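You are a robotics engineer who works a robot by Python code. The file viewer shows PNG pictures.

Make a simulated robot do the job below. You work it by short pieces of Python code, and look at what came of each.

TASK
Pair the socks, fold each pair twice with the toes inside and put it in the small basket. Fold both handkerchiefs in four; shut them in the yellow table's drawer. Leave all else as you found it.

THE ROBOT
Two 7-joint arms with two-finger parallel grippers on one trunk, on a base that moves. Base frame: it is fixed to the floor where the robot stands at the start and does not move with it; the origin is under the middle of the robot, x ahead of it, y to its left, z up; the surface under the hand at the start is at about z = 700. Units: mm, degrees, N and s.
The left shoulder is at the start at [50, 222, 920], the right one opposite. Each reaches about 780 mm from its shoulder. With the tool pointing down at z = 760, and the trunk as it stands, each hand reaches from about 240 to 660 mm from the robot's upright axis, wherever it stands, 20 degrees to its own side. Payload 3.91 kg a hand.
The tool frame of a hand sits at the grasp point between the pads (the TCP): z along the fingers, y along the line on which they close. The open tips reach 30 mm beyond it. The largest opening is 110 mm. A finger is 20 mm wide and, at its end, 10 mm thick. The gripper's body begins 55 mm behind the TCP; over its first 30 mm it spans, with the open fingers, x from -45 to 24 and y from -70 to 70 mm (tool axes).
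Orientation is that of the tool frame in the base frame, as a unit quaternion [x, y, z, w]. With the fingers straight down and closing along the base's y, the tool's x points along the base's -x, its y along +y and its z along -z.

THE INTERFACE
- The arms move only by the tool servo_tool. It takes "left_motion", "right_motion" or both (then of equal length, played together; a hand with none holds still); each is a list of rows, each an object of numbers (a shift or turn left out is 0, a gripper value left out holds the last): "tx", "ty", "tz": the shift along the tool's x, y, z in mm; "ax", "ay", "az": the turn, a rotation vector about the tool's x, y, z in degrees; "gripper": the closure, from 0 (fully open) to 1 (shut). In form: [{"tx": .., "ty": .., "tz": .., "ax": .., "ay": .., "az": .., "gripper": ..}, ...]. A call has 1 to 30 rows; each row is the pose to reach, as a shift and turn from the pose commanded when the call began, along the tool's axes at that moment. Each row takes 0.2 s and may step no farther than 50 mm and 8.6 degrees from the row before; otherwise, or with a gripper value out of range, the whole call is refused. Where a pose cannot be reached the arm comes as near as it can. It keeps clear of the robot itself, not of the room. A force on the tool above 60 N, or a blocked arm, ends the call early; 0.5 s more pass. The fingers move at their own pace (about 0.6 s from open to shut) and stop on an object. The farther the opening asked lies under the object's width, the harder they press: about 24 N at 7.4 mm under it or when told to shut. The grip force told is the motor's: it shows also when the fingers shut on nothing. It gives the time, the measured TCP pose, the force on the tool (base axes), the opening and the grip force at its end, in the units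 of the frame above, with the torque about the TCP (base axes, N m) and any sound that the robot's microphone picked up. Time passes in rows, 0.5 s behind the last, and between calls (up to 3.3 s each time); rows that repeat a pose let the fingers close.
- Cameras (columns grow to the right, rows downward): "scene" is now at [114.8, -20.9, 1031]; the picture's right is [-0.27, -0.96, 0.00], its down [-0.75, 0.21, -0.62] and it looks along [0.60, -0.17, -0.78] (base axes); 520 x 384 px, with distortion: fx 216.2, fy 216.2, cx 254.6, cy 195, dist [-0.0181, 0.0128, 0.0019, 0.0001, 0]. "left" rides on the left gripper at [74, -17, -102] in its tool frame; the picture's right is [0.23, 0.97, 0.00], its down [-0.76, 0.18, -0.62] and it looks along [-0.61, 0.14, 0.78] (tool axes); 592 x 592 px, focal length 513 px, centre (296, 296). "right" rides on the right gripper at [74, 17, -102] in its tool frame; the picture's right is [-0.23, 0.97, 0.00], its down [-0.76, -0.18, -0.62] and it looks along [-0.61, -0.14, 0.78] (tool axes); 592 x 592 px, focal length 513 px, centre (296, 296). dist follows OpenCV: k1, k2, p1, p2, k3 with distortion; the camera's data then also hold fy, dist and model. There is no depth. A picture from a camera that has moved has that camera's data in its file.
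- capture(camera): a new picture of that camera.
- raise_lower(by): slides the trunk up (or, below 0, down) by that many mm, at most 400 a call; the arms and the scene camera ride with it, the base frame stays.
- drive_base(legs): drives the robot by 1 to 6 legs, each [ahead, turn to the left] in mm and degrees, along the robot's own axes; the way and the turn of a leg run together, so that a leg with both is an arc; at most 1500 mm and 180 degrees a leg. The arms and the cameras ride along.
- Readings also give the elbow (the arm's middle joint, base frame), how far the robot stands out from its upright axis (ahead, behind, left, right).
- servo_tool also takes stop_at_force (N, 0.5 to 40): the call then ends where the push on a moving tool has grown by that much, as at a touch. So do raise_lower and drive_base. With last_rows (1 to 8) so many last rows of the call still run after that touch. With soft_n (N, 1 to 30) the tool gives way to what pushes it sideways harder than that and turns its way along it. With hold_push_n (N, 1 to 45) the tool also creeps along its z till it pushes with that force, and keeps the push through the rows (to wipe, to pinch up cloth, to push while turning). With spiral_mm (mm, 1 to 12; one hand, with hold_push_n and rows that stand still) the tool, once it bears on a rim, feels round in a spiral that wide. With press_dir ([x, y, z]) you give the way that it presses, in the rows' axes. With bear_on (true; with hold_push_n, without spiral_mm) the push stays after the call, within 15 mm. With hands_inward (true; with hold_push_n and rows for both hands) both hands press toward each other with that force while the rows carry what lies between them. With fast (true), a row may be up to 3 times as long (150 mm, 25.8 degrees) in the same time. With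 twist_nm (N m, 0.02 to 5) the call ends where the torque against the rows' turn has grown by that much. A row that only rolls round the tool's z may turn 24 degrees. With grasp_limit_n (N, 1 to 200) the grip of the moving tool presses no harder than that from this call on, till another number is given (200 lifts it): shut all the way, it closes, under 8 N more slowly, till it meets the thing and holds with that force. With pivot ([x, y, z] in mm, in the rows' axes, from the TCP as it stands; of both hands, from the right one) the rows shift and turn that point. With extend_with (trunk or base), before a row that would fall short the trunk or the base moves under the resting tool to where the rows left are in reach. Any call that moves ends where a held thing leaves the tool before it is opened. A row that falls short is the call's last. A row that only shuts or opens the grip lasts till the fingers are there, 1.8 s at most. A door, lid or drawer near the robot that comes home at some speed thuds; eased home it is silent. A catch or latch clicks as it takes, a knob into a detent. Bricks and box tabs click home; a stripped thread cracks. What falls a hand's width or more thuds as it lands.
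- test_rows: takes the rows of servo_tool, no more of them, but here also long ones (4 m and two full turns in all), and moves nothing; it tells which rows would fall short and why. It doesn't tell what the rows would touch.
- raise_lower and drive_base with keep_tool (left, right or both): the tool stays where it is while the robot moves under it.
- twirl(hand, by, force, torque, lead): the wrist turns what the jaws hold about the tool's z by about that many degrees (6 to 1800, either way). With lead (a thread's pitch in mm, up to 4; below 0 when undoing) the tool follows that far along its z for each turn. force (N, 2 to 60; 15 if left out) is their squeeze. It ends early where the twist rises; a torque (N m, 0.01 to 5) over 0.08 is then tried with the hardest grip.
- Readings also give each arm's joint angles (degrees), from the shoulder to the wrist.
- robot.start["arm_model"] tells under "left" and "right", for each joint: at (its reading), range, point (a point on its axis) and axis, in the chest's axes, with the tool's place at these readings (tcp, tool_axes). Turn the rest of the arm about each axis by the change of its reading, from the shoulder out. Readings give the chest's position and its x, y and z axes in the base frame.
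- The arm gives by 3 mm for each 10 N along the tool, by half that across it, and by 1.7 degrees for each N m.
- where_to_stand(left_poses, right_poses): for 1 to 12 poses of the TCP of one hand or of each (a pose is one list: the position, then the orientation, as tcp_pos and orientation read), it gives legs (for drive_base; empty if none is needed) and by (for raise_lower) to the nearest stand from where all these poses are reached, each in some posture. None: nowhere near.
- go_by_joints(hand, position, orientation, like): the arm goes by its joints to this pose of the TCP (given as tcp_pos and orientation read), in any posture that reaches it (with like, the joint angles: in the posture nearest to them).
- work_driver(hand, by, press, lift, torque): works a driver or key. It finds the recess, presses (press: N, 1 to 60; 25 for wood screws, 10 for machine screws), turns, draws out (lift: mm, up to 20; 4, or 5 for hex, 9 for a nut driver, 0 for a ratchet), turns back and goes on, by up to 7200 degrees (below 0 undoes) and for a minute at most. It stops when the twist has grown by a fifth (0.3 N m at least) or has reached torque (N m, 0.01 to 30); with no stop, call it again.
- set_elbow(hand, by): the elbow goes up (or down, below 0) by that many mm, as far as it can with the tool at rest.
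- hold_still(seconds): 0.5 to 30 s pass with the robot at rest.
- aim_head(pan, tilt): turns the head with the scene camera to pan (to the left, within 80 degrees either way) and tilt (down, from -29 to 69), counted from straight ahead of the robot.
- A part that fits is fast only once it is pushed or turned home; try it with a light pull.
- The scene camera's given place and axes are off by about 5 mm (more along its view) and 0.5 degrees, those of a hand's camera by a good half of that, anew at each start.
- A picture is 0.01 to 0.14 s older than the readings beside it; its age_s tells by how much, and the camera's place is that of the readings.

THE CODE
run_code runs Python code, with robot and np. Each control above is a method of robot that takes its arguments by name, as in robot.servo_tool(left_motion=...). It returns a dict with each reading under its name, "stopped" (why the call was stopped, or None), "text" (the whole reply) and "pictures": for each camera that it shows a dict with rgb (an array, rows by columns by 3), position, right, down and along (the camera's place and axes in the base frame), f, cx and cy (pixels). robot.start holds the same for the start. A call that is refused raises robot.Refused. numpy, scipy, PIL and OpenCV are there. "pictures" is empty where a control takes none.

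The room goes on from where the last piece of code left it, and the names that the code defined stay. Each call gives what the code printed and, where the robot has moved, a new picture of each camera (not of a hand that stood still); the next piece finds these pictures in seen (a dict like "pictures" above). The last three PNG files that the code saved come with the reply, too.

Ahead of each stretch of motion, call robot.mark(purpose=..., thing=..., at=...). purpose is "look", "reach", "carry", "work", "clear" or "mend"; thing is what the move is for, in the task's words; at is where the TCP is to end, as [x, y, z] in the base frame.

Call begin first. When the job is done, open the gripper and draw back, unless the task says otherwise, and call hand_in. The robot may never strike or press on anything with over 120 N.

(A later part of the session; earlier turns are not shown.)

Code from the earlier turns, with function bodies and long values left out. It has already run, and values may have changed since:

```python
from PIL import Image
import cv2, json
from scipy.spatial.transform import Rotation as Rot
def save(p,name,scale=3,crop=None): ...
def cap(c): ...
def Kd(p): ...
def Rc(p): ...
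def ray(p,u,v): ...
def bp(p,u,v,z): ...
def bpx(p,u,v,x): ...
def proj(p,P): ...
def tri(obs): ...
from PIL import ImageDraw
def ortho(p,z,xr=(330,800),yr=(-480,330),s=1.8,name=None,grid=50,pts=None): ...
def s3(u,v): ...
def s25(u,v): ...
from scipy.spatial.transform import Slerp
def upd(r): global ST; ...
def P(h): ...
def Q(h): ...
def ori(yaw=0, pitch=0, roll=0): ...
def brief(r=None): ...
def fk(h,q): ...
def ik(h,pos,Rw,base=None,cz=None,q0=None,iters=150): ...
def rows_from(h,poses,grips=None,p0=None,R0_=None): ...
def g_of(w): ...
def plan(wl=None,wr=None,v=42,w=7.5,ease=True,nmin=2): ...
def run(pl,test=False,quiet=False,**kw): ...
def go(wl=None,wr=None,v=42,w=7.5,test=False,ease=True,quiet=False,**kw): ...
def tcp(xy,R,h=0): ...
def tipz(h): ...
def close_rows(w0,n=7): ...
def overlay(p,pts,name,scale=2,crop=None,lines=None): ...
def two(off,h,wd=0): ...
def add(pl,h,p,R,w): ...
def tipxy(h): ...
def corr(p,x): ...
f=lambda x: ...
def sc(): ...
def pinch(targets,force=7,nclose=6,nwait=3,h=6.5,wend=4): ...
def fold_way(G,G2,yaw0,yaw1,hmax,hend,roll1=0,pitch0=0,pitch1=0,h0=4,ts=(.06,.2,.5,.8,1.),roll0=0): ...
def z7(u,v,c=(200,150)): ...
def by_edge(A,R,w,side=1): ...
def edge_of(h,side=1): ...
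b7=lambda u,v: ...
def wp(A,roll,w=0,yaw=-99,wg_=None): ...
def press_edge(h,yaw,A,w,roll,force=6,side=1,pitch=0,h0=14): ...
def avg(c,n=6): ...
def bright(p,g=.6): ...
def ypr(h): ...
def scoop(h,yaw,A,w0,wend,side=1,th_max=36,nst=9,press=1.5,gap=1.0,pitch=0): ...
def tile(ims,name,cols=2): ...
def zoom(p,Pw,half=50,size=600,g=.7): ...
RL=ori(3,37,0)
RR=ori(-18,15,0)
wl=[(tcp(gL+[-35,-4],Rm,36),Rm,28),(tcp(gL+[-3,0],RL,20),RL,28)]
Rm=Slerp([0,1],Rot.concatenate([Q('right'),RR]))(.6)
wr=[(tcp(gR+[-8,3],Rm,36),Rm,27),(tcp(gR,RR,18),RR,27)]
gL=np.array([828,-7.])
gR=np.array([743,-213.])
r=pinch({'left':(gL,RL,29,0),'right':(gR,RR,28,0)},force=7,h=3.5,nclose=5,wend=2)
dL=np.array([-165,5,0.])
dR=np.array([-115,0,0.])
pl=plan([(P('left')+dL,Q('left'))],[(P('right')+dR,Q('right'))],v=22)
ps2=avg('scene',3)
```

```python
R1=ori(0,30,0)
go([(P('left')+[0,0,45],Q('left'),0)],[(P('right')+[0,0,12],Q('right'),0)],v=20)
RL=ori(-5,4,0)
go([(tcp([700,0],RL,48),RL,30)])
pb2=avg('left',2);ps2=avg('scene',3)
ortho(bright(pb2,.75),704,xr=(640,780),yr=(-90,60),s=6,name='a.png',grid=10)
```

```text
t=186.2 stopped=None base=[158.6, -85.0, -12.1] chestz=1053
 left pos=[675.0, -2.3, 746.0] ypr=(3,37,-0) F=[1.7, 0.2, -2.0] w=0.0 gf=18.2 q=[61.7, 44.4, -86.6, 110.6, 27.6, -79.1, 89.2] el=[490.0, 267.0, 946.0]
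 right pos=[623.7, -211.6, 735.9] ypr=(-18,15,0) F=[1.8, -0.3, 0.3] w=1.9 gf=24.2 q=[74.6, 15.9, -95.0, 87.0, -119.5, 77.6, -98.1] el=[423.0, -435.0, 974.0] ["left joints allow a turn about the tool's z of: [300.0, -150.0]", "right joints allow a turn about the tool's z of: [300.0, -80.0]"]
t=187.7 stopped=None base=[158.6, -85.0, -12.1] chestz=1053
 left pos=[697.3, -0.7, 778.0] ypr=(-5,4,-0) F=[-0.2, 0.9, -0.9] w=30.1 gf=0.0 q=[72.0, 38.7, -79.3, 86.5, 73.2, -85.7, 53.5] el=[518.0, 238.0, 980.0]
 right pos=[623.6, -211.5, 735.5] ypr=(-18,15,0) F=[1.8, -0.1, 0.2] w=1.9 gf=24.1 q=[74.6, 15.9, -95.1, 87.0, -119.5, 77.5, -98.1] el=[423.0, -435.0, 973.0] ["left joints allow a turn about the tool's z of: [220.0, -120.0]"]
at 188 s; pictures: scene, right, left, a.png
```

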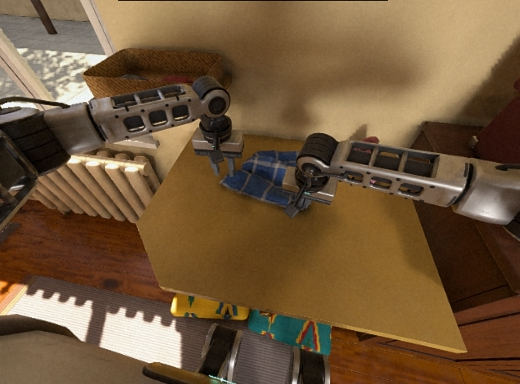

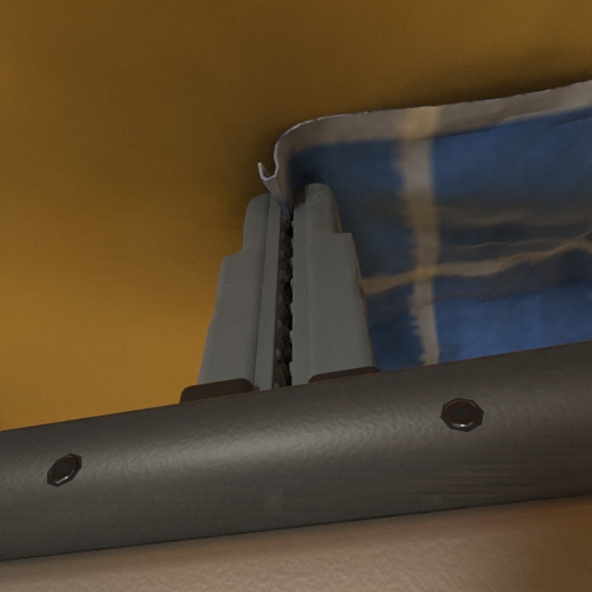

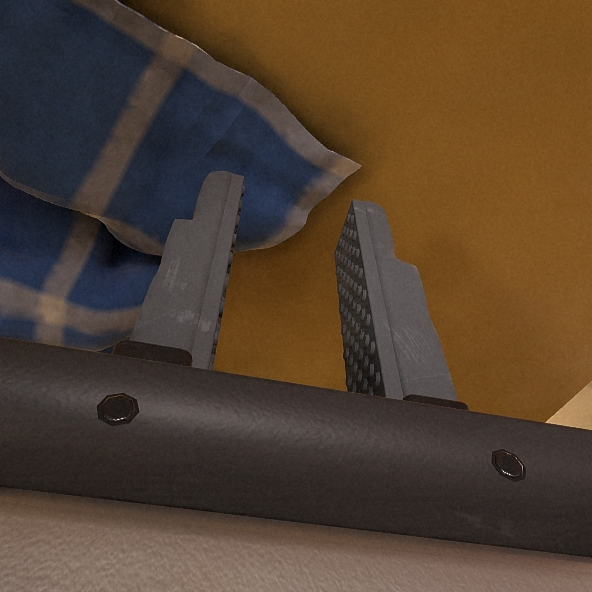

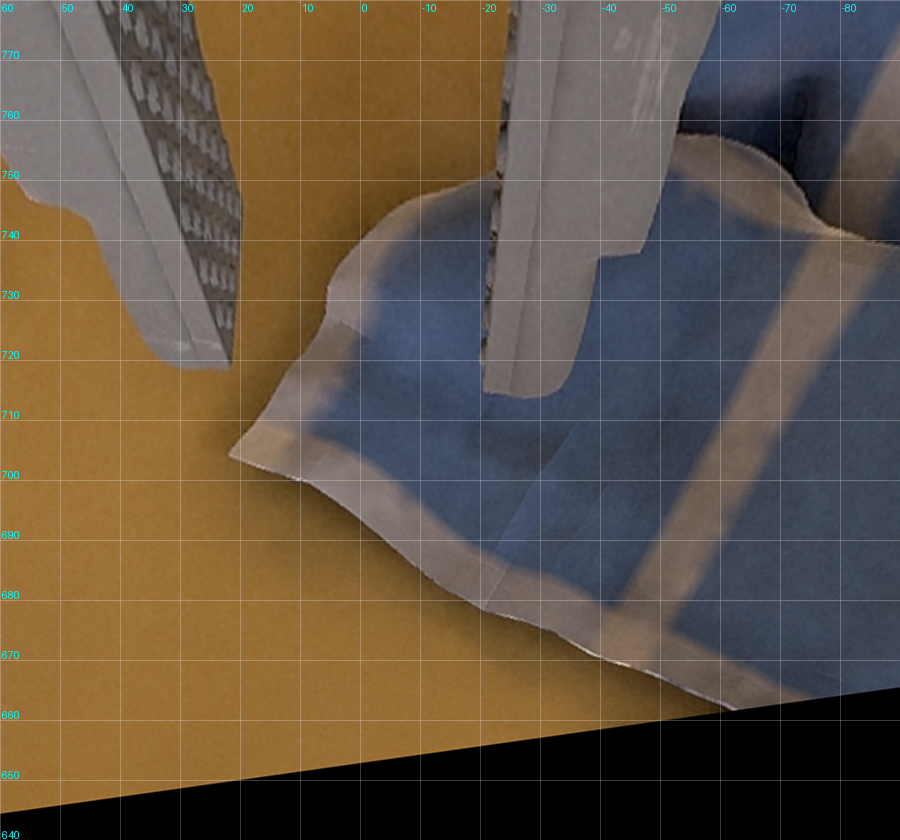

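```python
RL=ori(-27,10,0);gL=np.array([710,-5.])
robot.mark(purpose="reach",thing="left corner of the blue handkerchief",at=list(map(float,tcp(gL,RL,1))))
go([(tcp(gL,RL,14),RL,27)],quiet=True)
r=pinch({'left':(gL,RL,27,0)},force=7,h=2.0,nclose=5,wend=2)
```

```text
t=193.5 stopped=None base=[158.6, -85.0, -12.1] chestz=1052
 left pos=[707.3, -3.0, 732.7] ypr=(-27,11,0) F=[0.1, 0.3, 7.6] w=1.8 gf=23.8 q=[68.1, 40.0, -82.8, 86.1, 68.1, -72.7, 32.0] el=[510.0, 245.0, 965.0]
 right pos=[623.2, -211.4, 735.7] ypr=(-18,15,0) F=[1.7, 0.0, 0.2] w=1.9 gf=23.9 q=[74.5, 15.9, -95.0, 87.0, -119.5, 77.5, -98.0] el=[423.0, -435.0, 973.0] ["left joints allow a turn about the tool's z of: [200.0, -200.0]"]
{'left': 701.4}
at 194 s; pictures: scene, left
```

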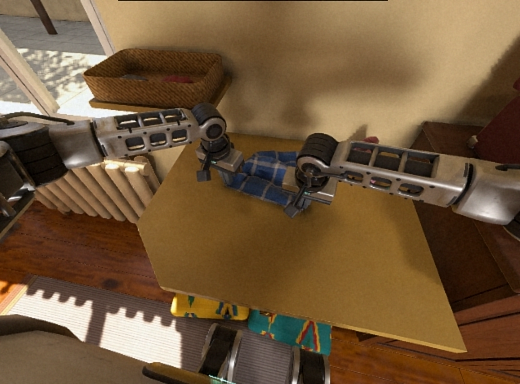

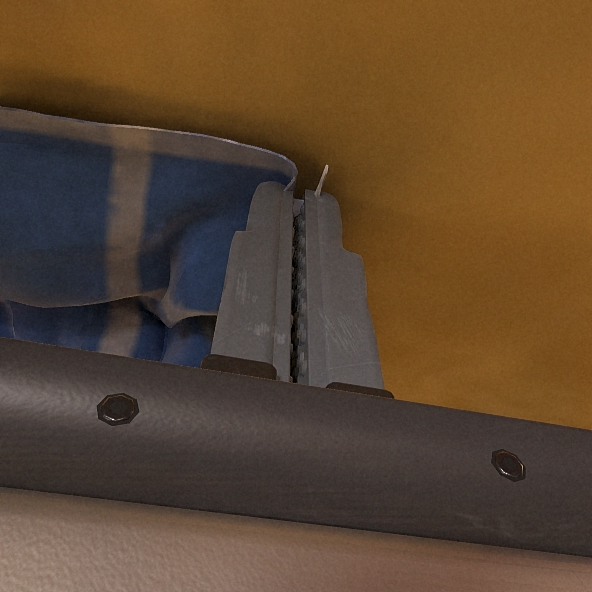

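```python
def pair(c,h,yaw=-9.5,d=220,pitch=12,w=0,toe=0):
    """both hands, tips d apart about c (xy), at height h over the table"""
    e=np.array([-np.sin(np.radians(yaw)),np.cos(np.radians(yaw))]);c=np.array(c,float)
    a=ori(yaw-toe,pitch,0);b=ori(yaw+toe,pitch,0)
    return (tcp(c+e*d/2,a,h),a,w),(tcp(c-e*d/2,b,h),b,w)
def go2(W,**kw): return go([a for a,b in W],[b for a,b in W],**kw)
c0=(tipxy('left')+tipxy('right'))/2;print(c0,np.linalg.norm(tipxy('left')-tipxy('right')))
robot.mark(purpose="work",thing="open out the blue handkerchief",at=[520,-125,1045])
W=[pair(c0+[-12,2],25,-21,221,toe=4),pair([600,-115],130,-15,220,toe=3),pair([540,-122],315,-9.5,220,15,toe=3)]
go2(W,v=32)
ps2=avg('scene',3);save(bright(ps2,.8),'a.png',3)
```

```text
[ 671.43589621 -109.64508419] 223.60582654588848
t=196.6 stopped=None base=[158.6, -85.0, -12.1] chestz=1052
 left pos=[553.5, -12.1, 1044.0] ypr=(-13,14,0) F=[0.5, 1.1, -1.4] w=1.8 gf=24.2 q=[110.8, 45.5, -76.2, 118.9, 103.4, -103.8, 75.0] el=[497.0, 271.0, 1136.0]
 right pos=[514.2, -230.0, 1046.6] ypr=(-7,15,0) F=[-0.4, -0.3, -0.7] w=1.9 gf=24.3 q=[112.1, 28.8, -78.3, 111.3, -78.3, 100.1, -100.7] el=[378.0, -490.0, 1158.0] ["left joints allow a turn about the tool's z of: [250.0, -100.0]", "right joints allow a turn about the tool's z of: [280.0, -70.0]"]
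at 197 s; pictures: scene, right, left, a.png
```

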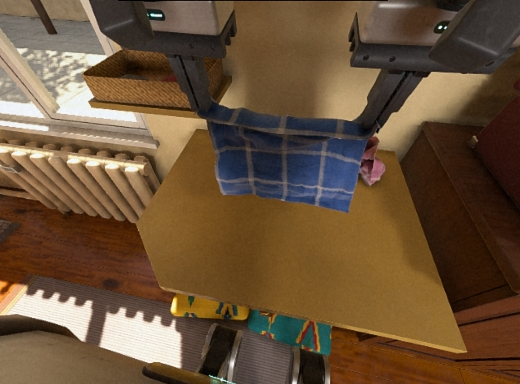

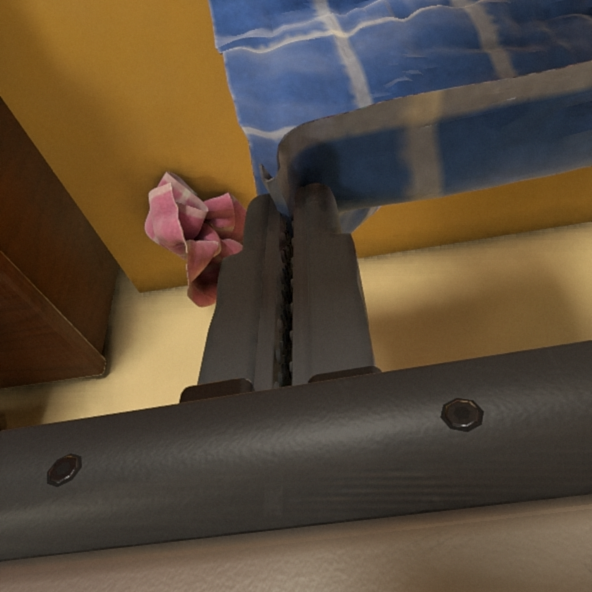

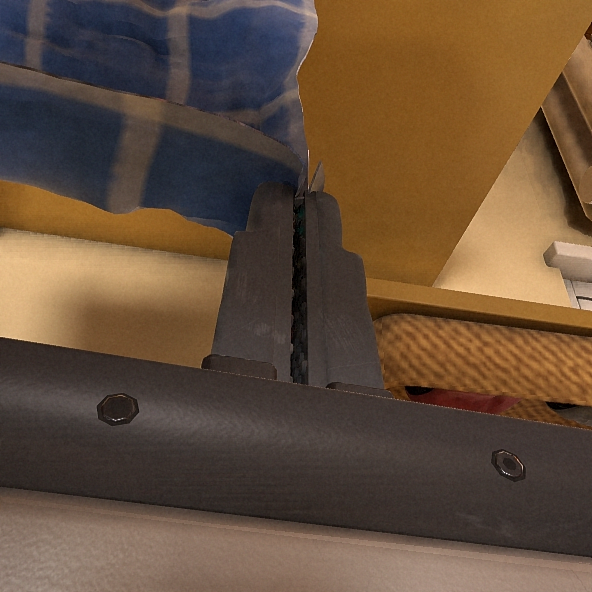

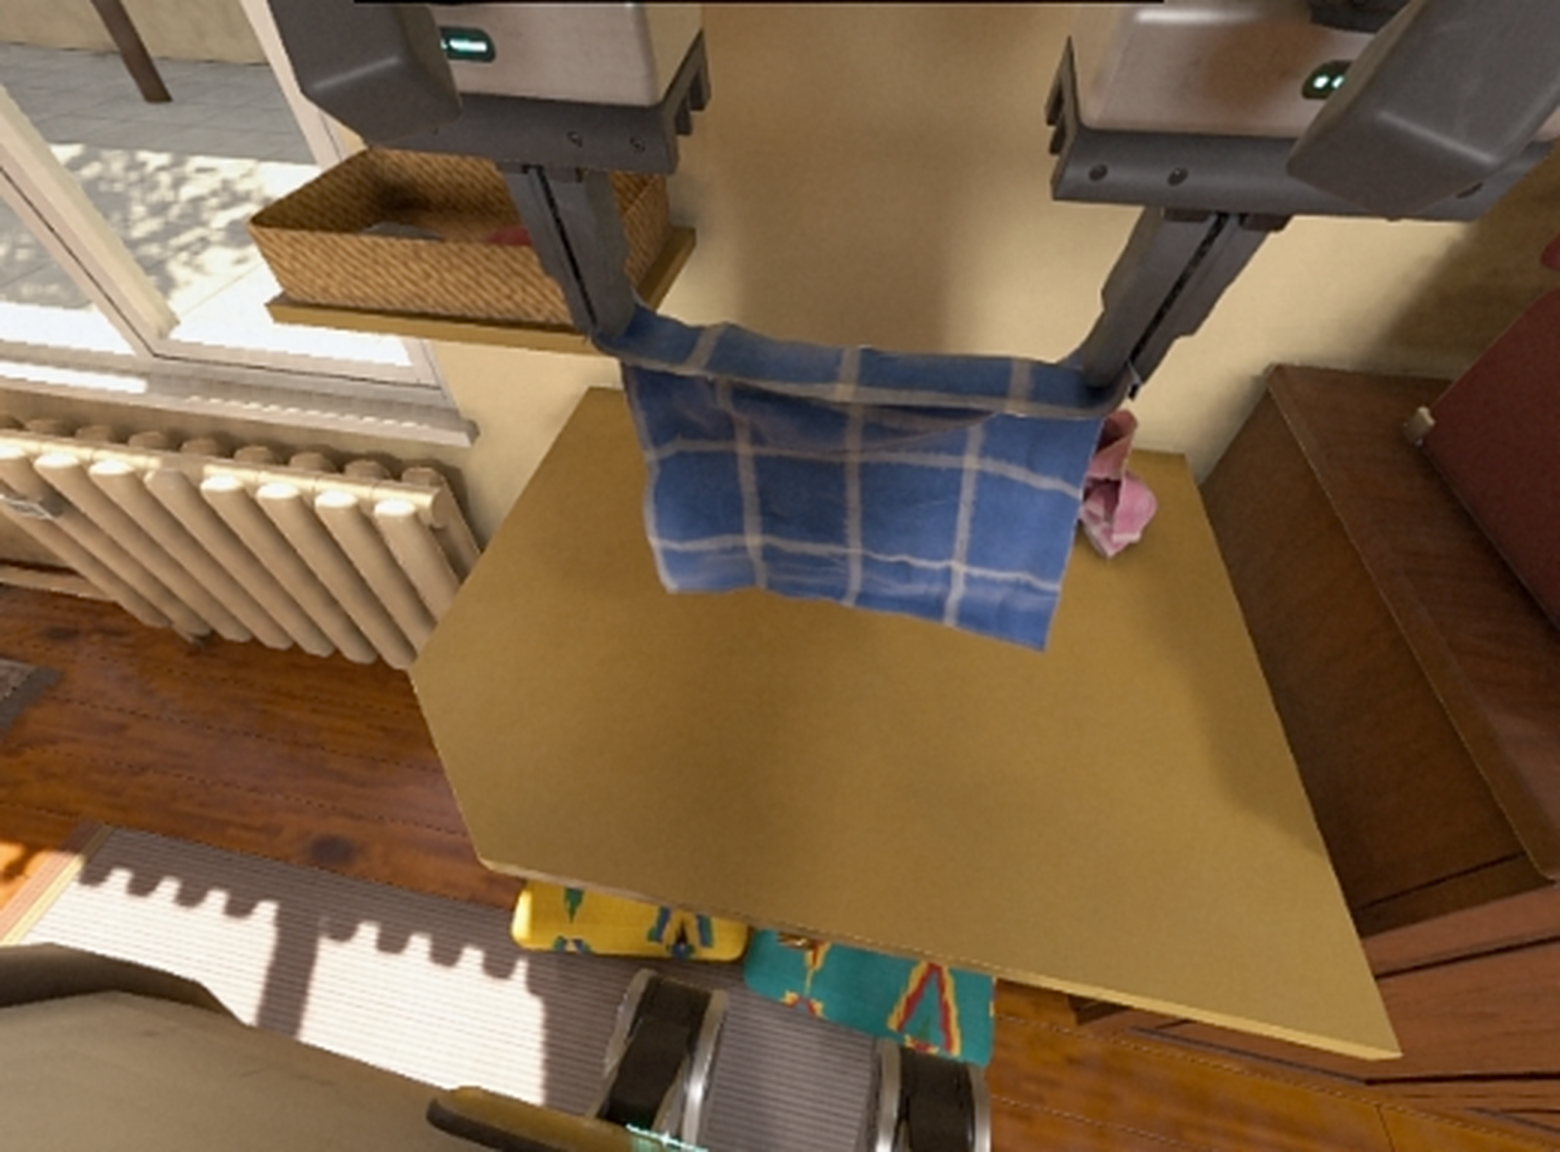

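```python
pb2=cap('left');pb3=cap('right');ps2=avg('scene',8)
save(bright(ps2,.8),'a.png',8,crop=(195,95,385,225))
print('R v=210',tri([(pb3,216,50),(ps2,*s3(1060,590))]),'R v=140',tri([(pb3,240,131),(ps2,*s3(1082,495))]))
print('L v=140',tri([(pb2,299,88),(ps2,*s3(648,457))]),'L v=210',tri([(pb2,317,8),(ps2,*s3(652,541))]))
nrm=np.array([.986,-.165,0])
def onplane(p,u,v,off):
    w=ray(p,u,v);o=np.array(p['position']);return o+w*((np.array([540,-122,0])@nrm+off-o@nrm)/(w@nrm))
for off in(0,20,40): print(off,onplane(ps2,*s3(1046,651),off).round(),onplane(ps2,*s3(850,604),off).round(),onplane(ps2,*s3(668,593),off).round())
```

```text
R v=210 (array([ 549.59718257, -278.06396009,  840.44983552]), [array([-2.7, -0.9]), array([-0.7, -0.4])]) R v=140 (array([ 553.21197504, -264.25516485,  918.40201539]), [array([-2.3, -0.9]), array([-0.6, -0.4])])
L v=140 (array([580.60118943, -18.36837992, 914.31565092]), [array([-0.9,  0.5]), array([-0.2,  0.1])]) L v=210 (array([575.30086806, -12.6329944 , 847.57664835]), [array([-1.3,  0.7]), array([-0.4,  0.2])])
0 [ 515. -269.  819.] [ 536. -144.  835.] [557. -23. 817.]
20 [ 533. -282.  793.] [ 556. -148.  811.] [578. -17. 790.]
40 [ 552. -296.  767.] [ 576. -151.  786.] [599. -12. 764.]
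at 198 s; pictures: a.png
```

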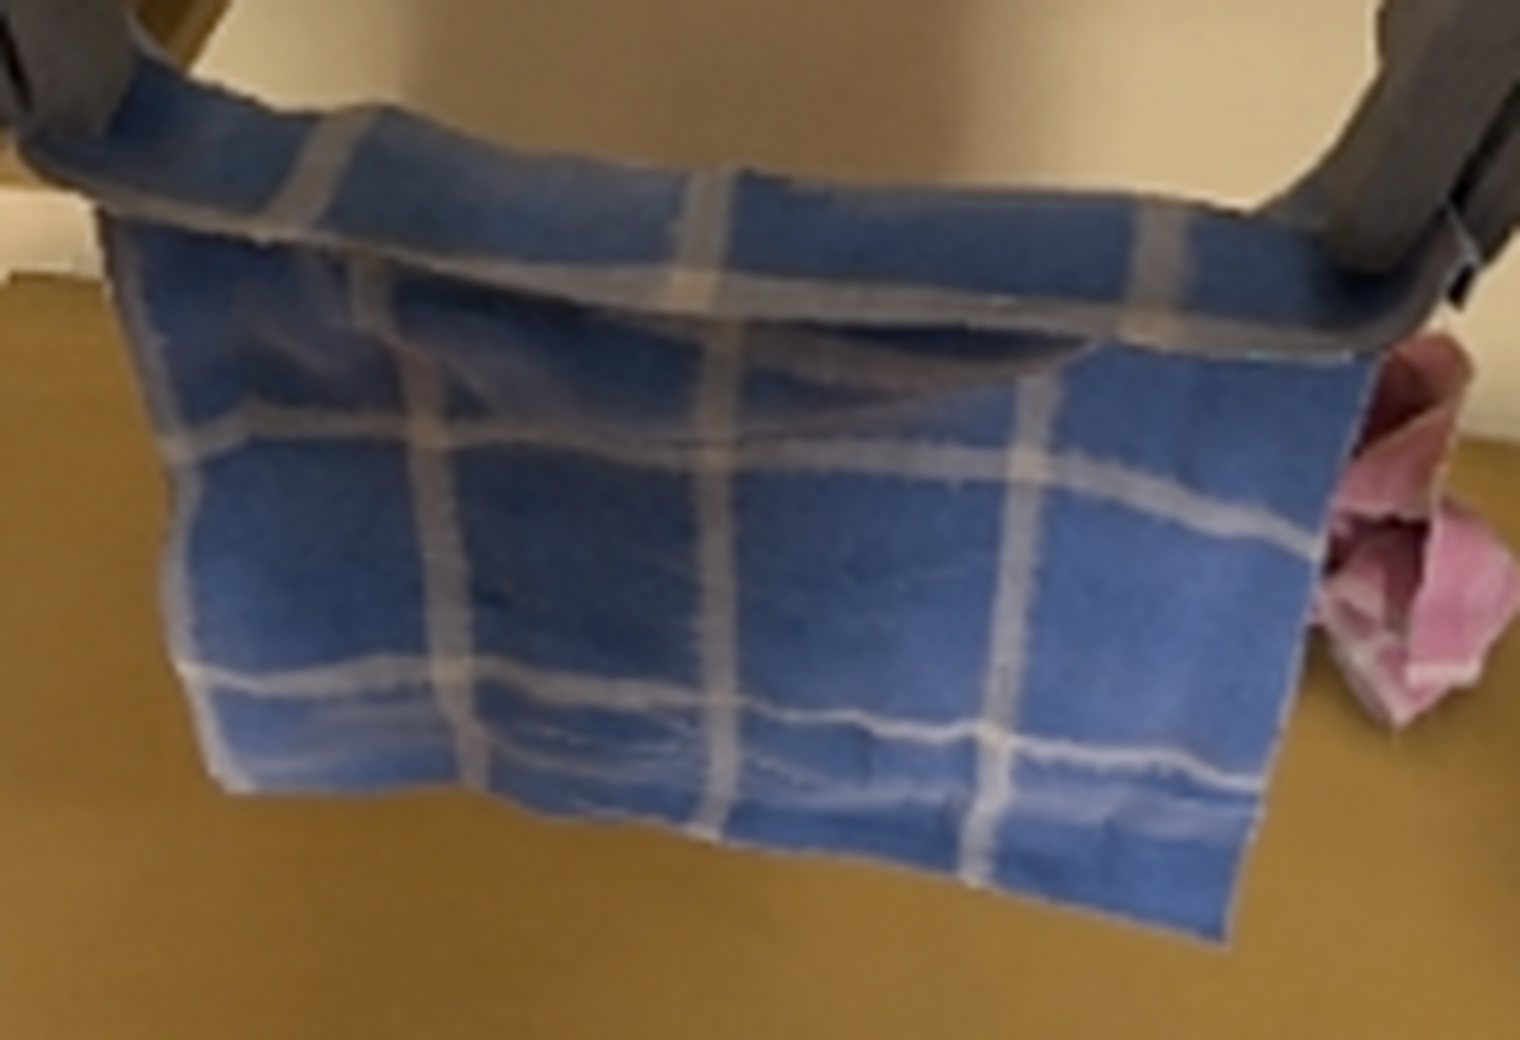

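```python
NV=np.array([.9863,-.165]);EV=np.array([.165,.9863])
def ne(n_,e_): return NV*n_+EV*e_
def to_ne(p): return np.array([np.dot(p[:2],NV),np.dot(p[:2],EV)])
def orthoT(p,z,nr,er,s=3,name=None,grid=20,pts=None):
    W=int((er[1]-er[0])*s);H=int((nr[1]-nr[0])*s)
    cc,rr=np.meshgrid(np.arange(W),np.arange(H));nn=nr[1]-rr/s;ee=er[1]-cc/s
    Pw=np.stack([nn*NV[0]+ee*EV[0],nn*NV[1]+ee*EV[1],np.full(cc.shape,z)],-1).reshape(-1,3)
    uv=proj(p,Pw).reshape(H,W,2).astype(np.float32)
    I=Image.fromarray(cv2.remap(p['rgb'],uv[...,0],uv[...,1],cv2.INTER_CUBIC));D=ImageDraw.Draw(I,'RGBA')
    for x in range(int(np.ceil(nr[0]/grid))*grid,int(nr[1])+1,grid):
        r_=(nr[1]-x)*s;D.line([(0,r_),(W,r_)],fill=(255,255,255,50));D.text((2,r_-11),str(x),fill=(0,255,255,255))
    for y in range(int(np.ceil(er[0]/grid))*grid,int(er[1])+1,grid):
        c_=(er[1]-y)*s;D.line([(c_,0),(c_,H)],fill=(255,255,255,50));D.text((c_+2,2),str(y),fill=(0,255,255,255))
    for q in (pts or []):
        q=to_ne(np.array(q));c_=(er[1]-q[1])*s;r_=(nr[1]-q[0])*s;D.ellipse([c_-3,r_-3,c_+3,r_+3],outline=(0,255,0,255))
    if name: I.save(name)
    return I
NC=568
W1=[pair(ne(565,20),300,-50,220,6,toe=3),pair(ne(NC,105),262,-99.5,220,-10,toe=3),pair(ne(NC,85),228,-99.5,220,-10,toe=3),pair(ne(NC,40),214,-99.5,220,-10,toe=3),pair(ne(NC,-72),103,-99.5,220,-5,toe=3)]
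for a,b in W1+[pair(ne(NC,20),4,-99.5,220,8)]: print(ik('left',a[0],a[1])[:2],ik('right',b[0],b[1])[:2])
r=go2(W1,test=True)
```

```text
(array([ 103.,   42.,  -77.,   95.,  101., -105.,   15.]), 0.1) (array([116.,  12., -83., 105., -67.,  99., -50.]), 0.0)
(array([ 102.,   30.,  -83.,   80.,   91., -112.,  -41.]), 0.0) (array([114., -10., -86.,  88., -67.,  80.,   4.]), 0.0)
(array([  99.,   28.,  -86.,   82.,   90., -108.,  -38.]), 0.0) (array([110.,  -7., -89.,  96., -71.,  77.,   6.]), 0.0)
(array([  98.,   21.,  -87.,   78.,   90., -106.,  -34.]), 0.0) (array([108.,   2., -90., 106., -74.,  76.,   8.]), 0.0)
(array([ 88.,   5., -93.,  66.,  87., -91., -30.]), 0.0) (array([ 93.,  19., -99., 123., -93.,  77.,   8.]), 0.0)
(array([ 76.,  28., -93.,  79.,  84., -72., -36.]), 0.3) (array([  82.,  -10., -108.,   92.,  -97.,   82.,   12.]), 0.0)
20 rows: every row is in reach
at 198 s; pictures: scene
```

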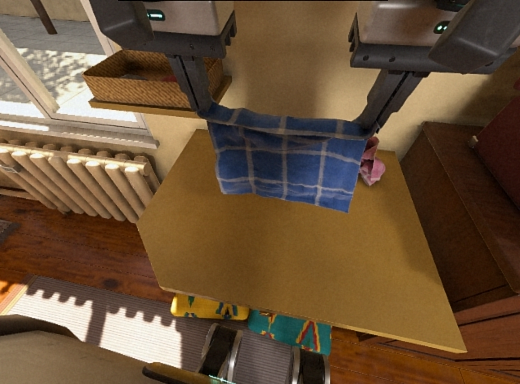

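```python
robot.mark(purpose="work",thing="first fold of the blue handkerchief",at=[550,-165,835])
W0=[pair(ne(558,-5),308,-32,219,10,toe=3),pair(ne(563,30),298,-55,219,4,toe=3),pair(ne(566,68),283,-78,219,-3,toe=3),pair(ne(NC,100),262,-99.5,220,-9,toe=3)]
go2(W0,v=30,w=7,quiet=True)
go2([pair(ne(NC,85),228,-99.5,220,-10,toe=3),pair(ne(NC,40),212,-99.5,220,-10,toe=3),pair(ne(NC,-72),103,-99.5,220,-5,toe=3)],v=18)
ps2=avg('scene',4);orthoT(bright(ps2,.8),702,(380,760),(-200,160),3,'a.png')
```

```text
t=205.1 stopped=None base=[158.6, -85.0, -12.1] chestz=1052
 left pos=[656.8, -185.7, 833.6] ypr=(-102,-5,0) F=[0.6, 0.7, -1.3] w=1.8 gf=23.9 q=[90.5, 5.7, -96.8, 66.5, 90.5, -87.9, -29.5] el=[548.0, 67.0, 1052.0]
 right pos=[439.6, -150.0, 833.6] ypr=(-96,-5,-0) F=[-0.6, -1.4, -0.9] w=1.9 gf=24.0 q=[108.3, 15.0, -112.2, 122.9, -84.4, 61.2, 7.8] el=[422.1, -432.0, 1137.0] ["left joints allow a turn about the tool's z of: [140.0, -200.0]", "right joints allow a turn about the tool's z of: [230.0, -180.0]"]
at 205 s; pictures: scene, right, left, a.png
```

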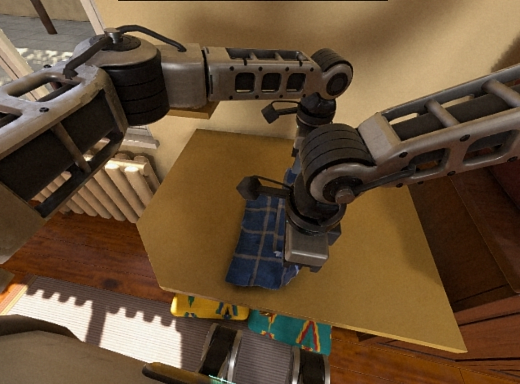

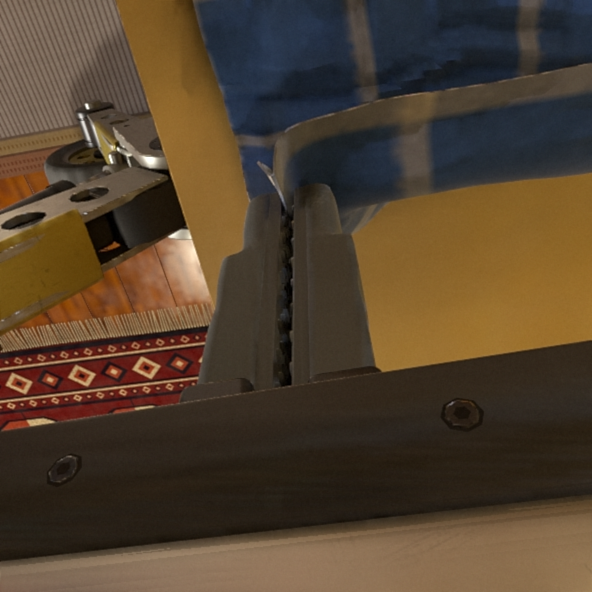

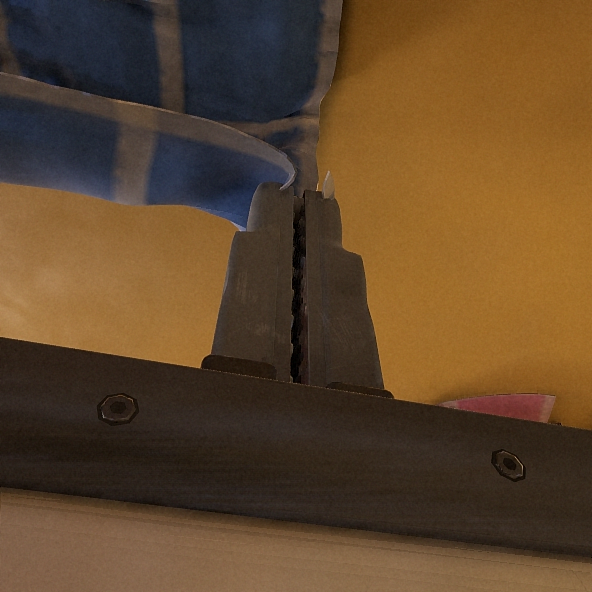

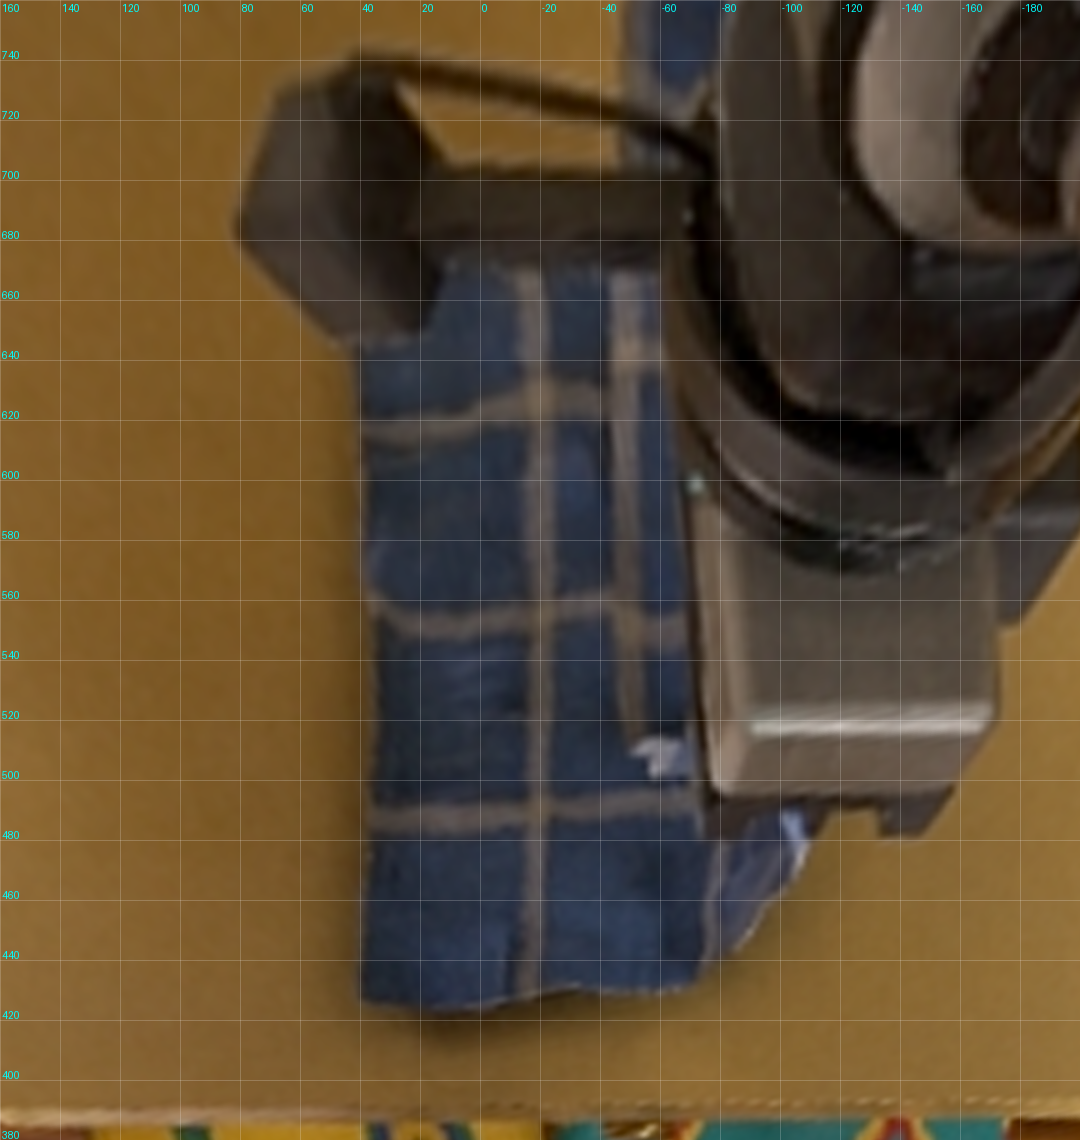

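```python
orthoT(bright(cap('left'),.8),702,(600,740),(-140,20),4,'c.png')
NC=564
go2([pair(ne(NC+2,-50),86,-99.5,220,0,toe=3),pair(ne(NC,-10),48,-99.5,220,5,toe=2),pair(ne(NC,14),16,-99.5,220,8,toe=1)],v=16)
pb2=cap('left');pb3=cap('right')
tile([orthoT(bright(pb2,.75),705,(600,740),(-110,70),4),orthoT(bright(pb3,.75),705,(400,540),(-110,70),4)],'a.png',1)
ps2=avg('scene',4);orthoT(bright(ps2,.8),705,(380,760),(-200,160),3,'b.png')
```

```text
t=207.6 stopped=None base=[158.6, -85.0, -12.1] chestz=1055
 left pos=[667.7, -93.3, 748.1] ypr=(-101,8,-0) F=[0.6, 1.0, -0.3] w=1.8 gf=24.1 q=[79.5, 27.4, -96.7, 80.2, 87.2, -70.8, -35.6] el=[541.0, 180.0, 1003.0]
 right pos=[450.7, -56.8, 746.9] ypr=(-99,8,1) F=[-0.6, -0.2, -0.2] w=1.9 gf=24.5 q=[96.2, -14.9, -117.7, 95.2, -84.5, 68.1, 13.3] el=[457.0, -283.0, 1076.0] ["left joints allow a turn about the tool's z of: [130.0, -210.0]", "right joints allow a turn about the tool's z of: [160.0, -180.0]"]
at 208 s; pictures: scene, right, left, c.png, a.png, b.png
```

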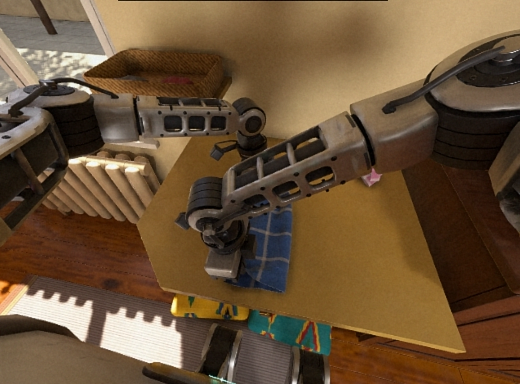

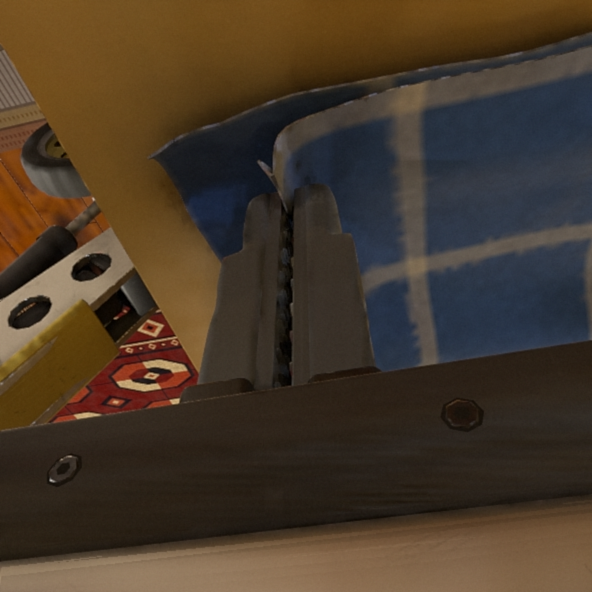

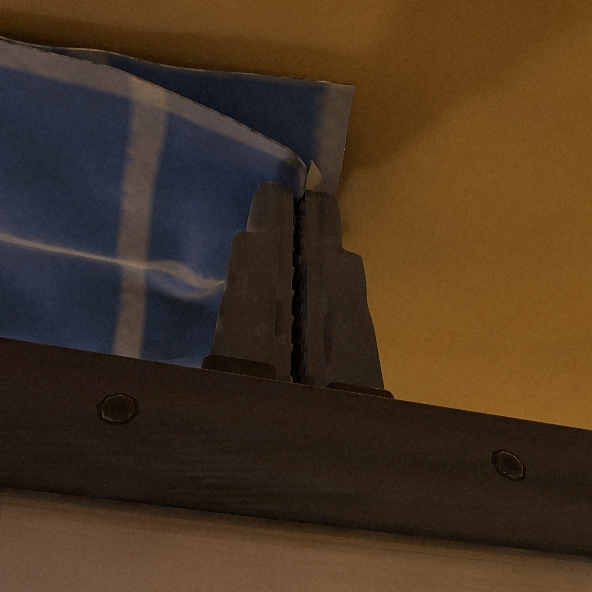

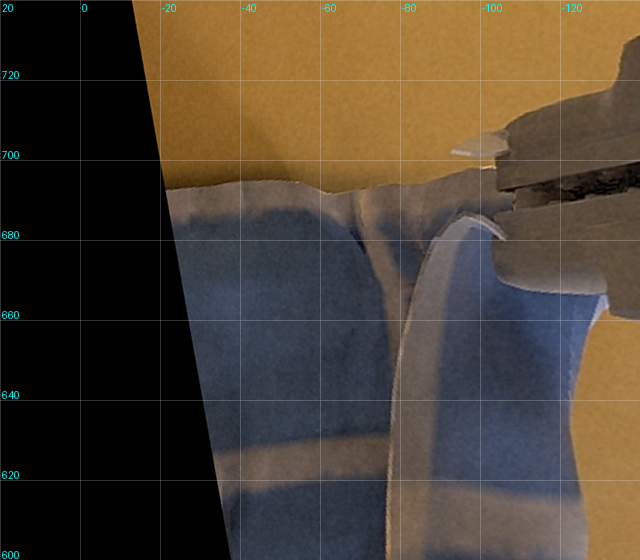

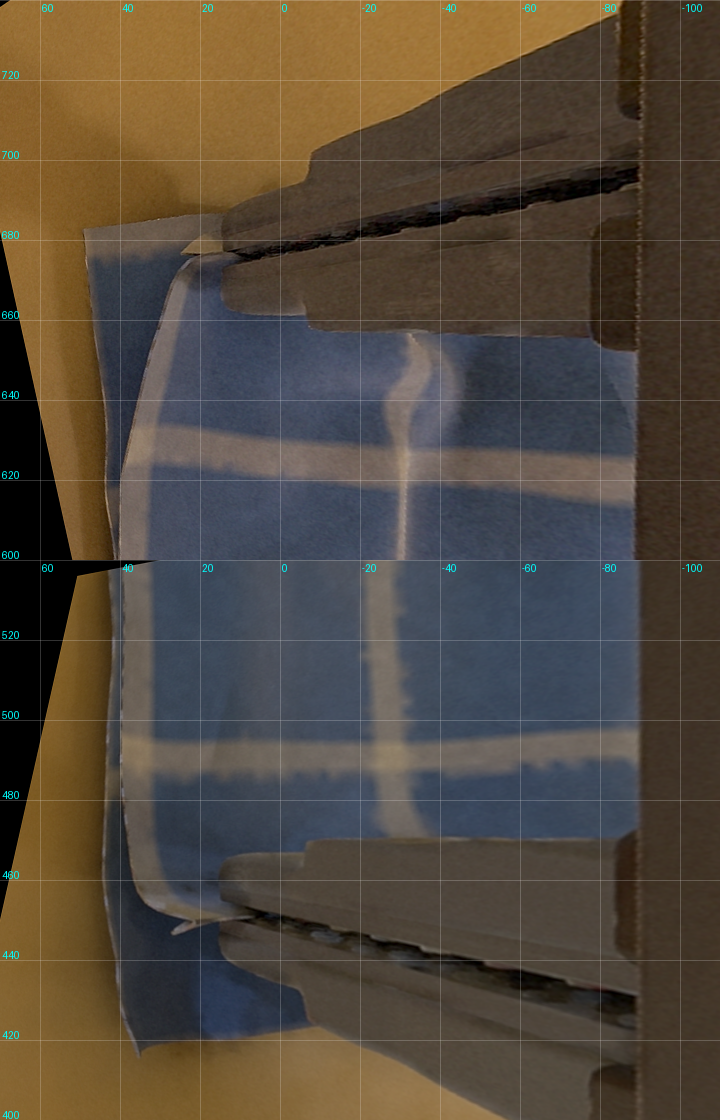

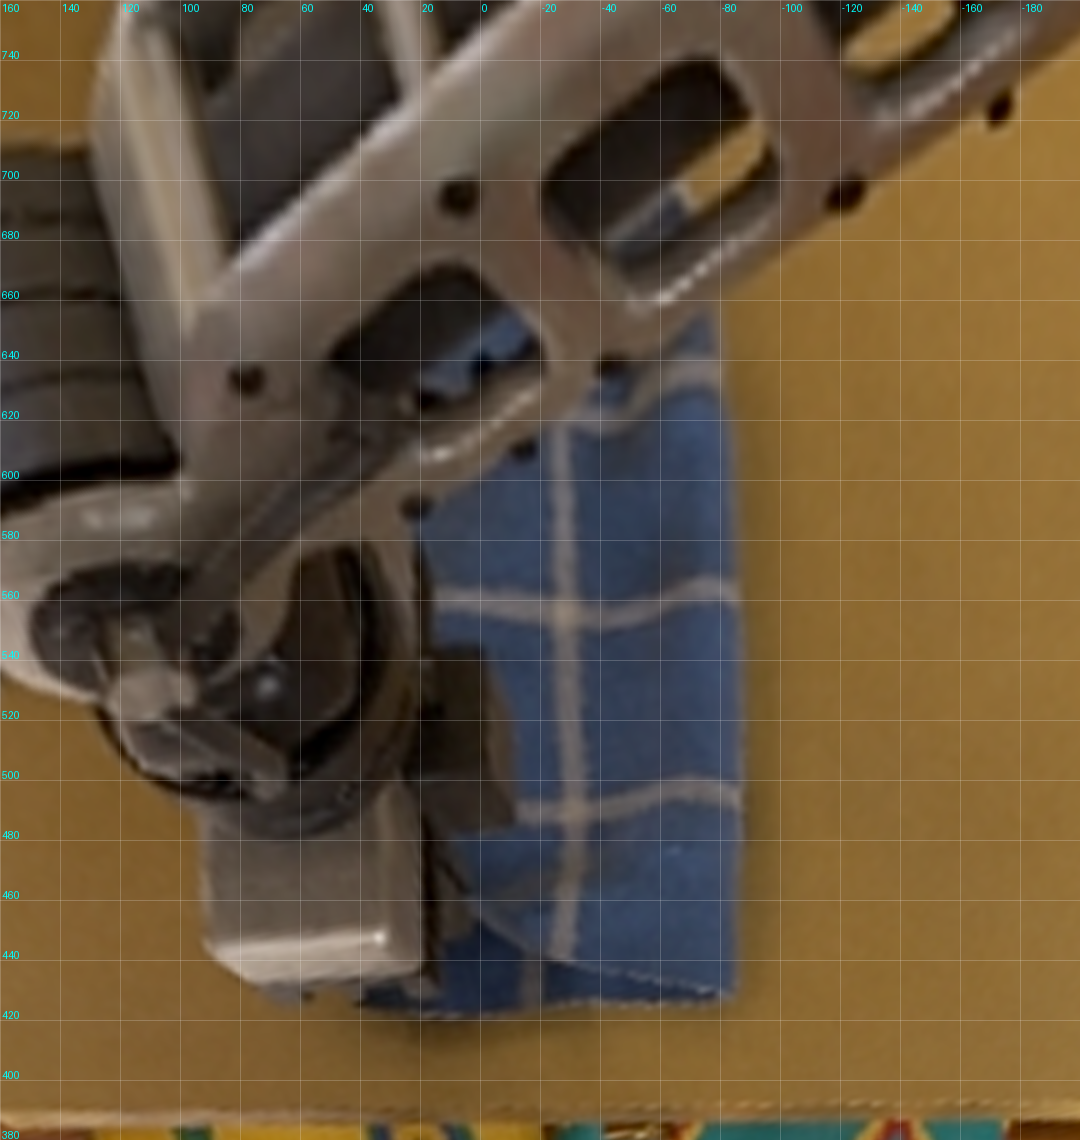

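```python
robot.mark(purpose="clear",thing="corners of the blue handkerchief",at=[690,-100,790])
pl={'left':([],[]),'right':([],[])}
RL=ori(-100.5,6,0);RR=ori(-98.5,6,0)
nl,el,nr_,er_=672,20,453,17
for out,hh,w in((0,7,0),(0,3,0),(2,2.6,8),(6,2.7,16),(11,2.8,24),(19,3.1,24),(29,3.3,24),(39,3.6,24),(46,10,24),(48,30,26)):
    add(pl,'left',tcp(ne(nl+out,el),RL,hh),RL,w);add(pl,'right',tcp(ne(nr_-out,er_),RR,hh),RR,w)
add(pl,'left',tcp(ne(nl+40,el),RL,55),RL,30);add(pl,'right',tcp(ne(nr_-40,er_-8),RR,55),RR,30)
r=run(pl,test=True)
if 'every row' in r['text']:
    run(pl)
    pb2=cap('left');pb3=cap('right')
    tile([orthoT(bright(pb2,.75),705,(590,740),(-110,70),4),orthoT(bright(pb3,.75),705,(390,540),(-110,70),4)],'a.png',1)
```

```text
11 rows: every row is in reach
t=210.4 stopped=None base=[158.6, -85.0, -12.1] chestz=1051
 left pos=[706.3, -93.7, 785.8] ypr=(-100,6,-0) F=[0.4, 2.0, -0.8] w=29.8 gf=0.1 q=[83.9, 23.8, -94.8, 70.6, 91.2, -76.8, -41.9] el=[548.0, 161.0, 1019.0]
 right pos=[410.3, -55.7, 786.9] ypr=(-98,6,-0) F=[0.1, -0.3, -0.6] w=30.2 gf=0.0 q=[96.5, -11.0, -108.5, 105.9, -86.3, 75.1, 21.1] el=[458.0, -302.0, 1077.0] ["left joints allow a turn about the tool's z of: [130.0, -210.0]", "right joints allow a turn about the tool's z of: [150.0, -190.0]"]
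at 210 s; pictures: scene, right, left, a.png
```

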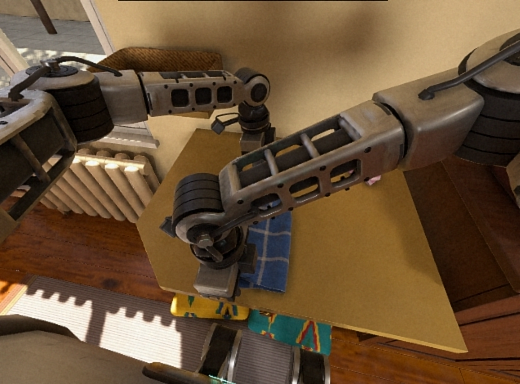

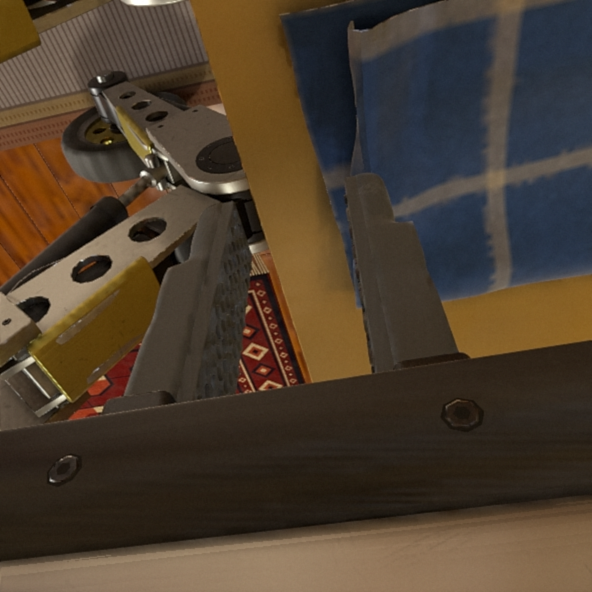

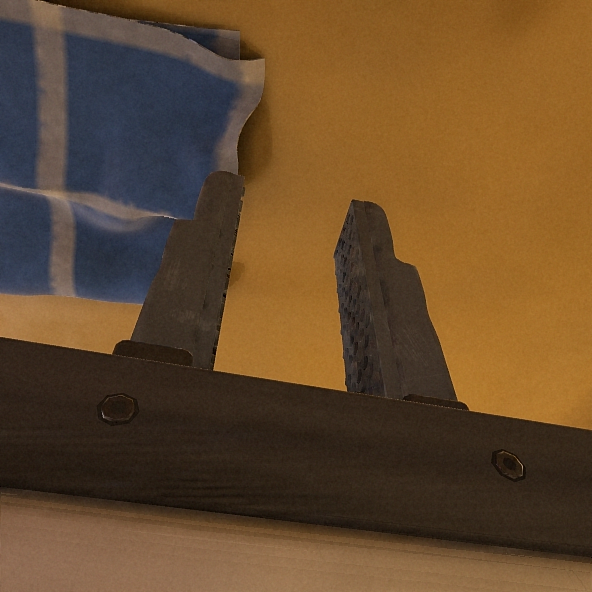

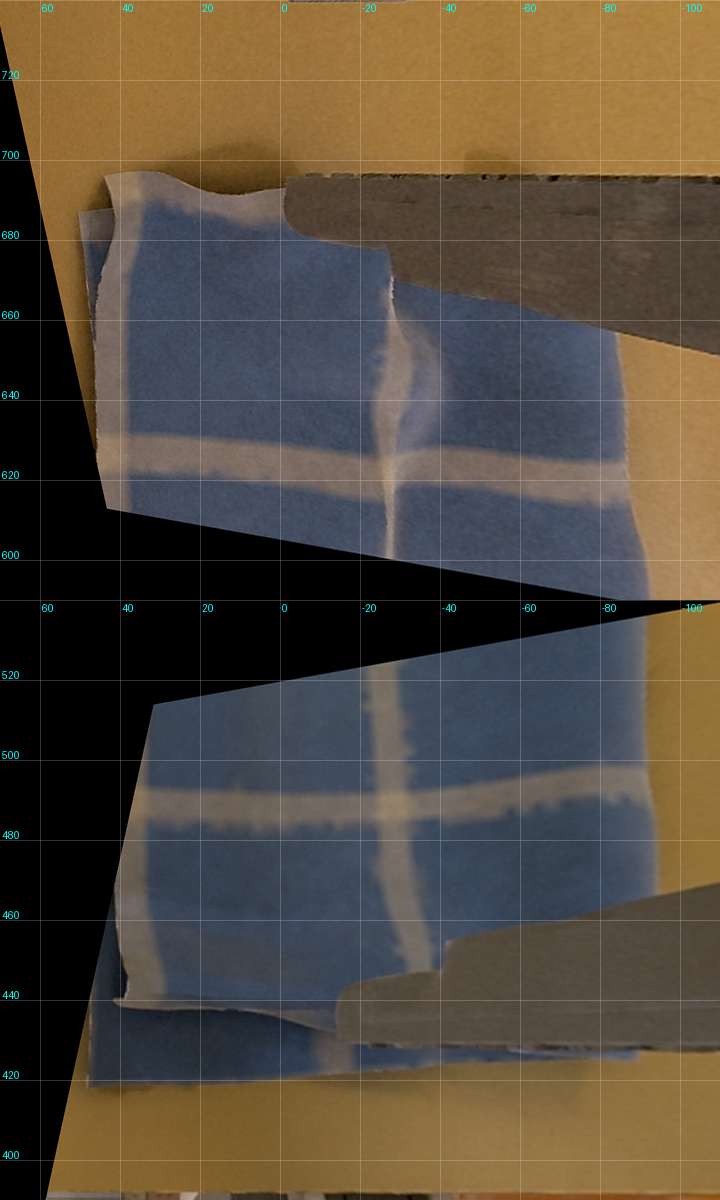

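```python
brief()
p=sc(); save(p,'s.png',2)
```

```text
t=210.4 stopped=None base=[158.6, -85.0, -12.1] chestz=1051
 left pos=[706.3, -93.7, 785.8] ypr=(-100,6,-0) F=[0.4, 2.0, -0.8] w=29.8 gf=0.1 q=[83.9, 23.8, -94.8, 70.6, 91.2, -76.8, -41.9] el=[548.0, 161.0, 1019.0]
 right pos=[410.3, -55.7, 786.9] ypr=(-98,6,-0) F=[0.1, -0.3, -0.6] w=30.2 gf=0.0 q=[96.5, -11.0, -108.5, 105.9, -86.3, 75.1, 21.1] el=[458.0, -302.0, 1077.0] ["left joints allow a turn about the tool's z of: [130.0, -210.0]", "right joints allow a turn about the tool's z of: [150.0, -190.0]"]
at 210 s; pictures: s.png
```

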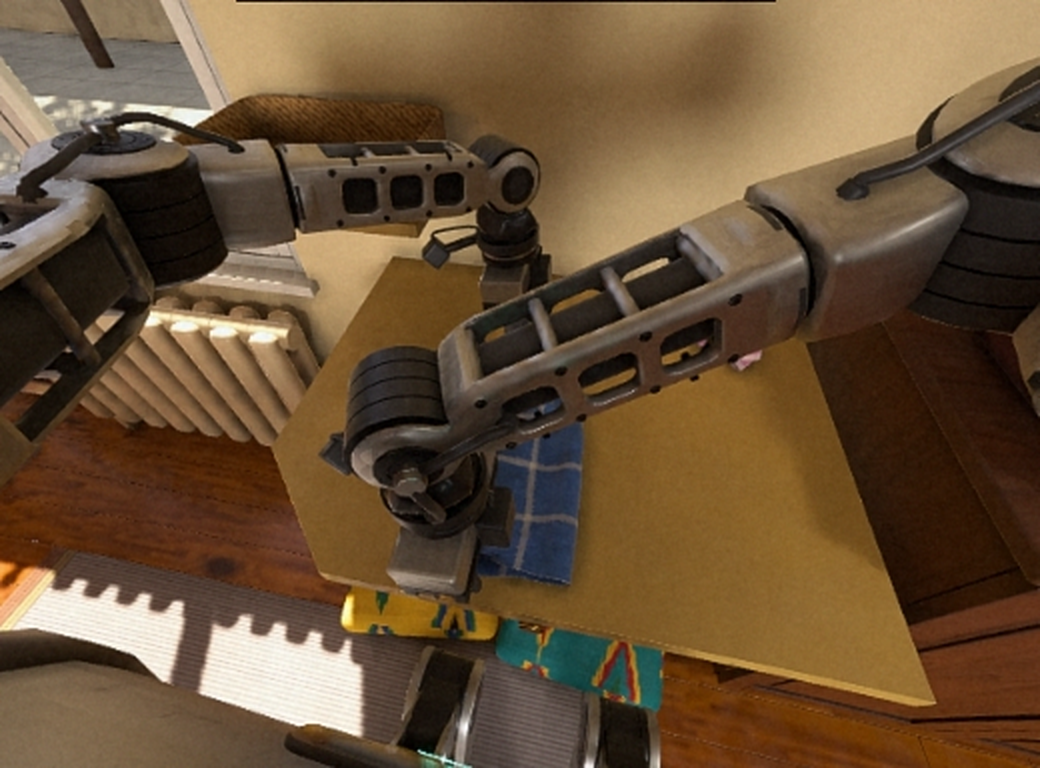

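```python
pl_=avg('left');pr_=avg('right')
save(bright(pl_,.8),'l.png',1.6);save(bright(pr_,.8),'r.png',1.6)
a=orthoT(bright(pl_,.8),702,(400,760),(-140,100),3);b=orthoT(bright(pr_,.8),702,(400,760),(-140,100),3)
tile([a,b],'o.png',2)
```

```text
at 210 s; pictures: l.png, r.png, o.png
```

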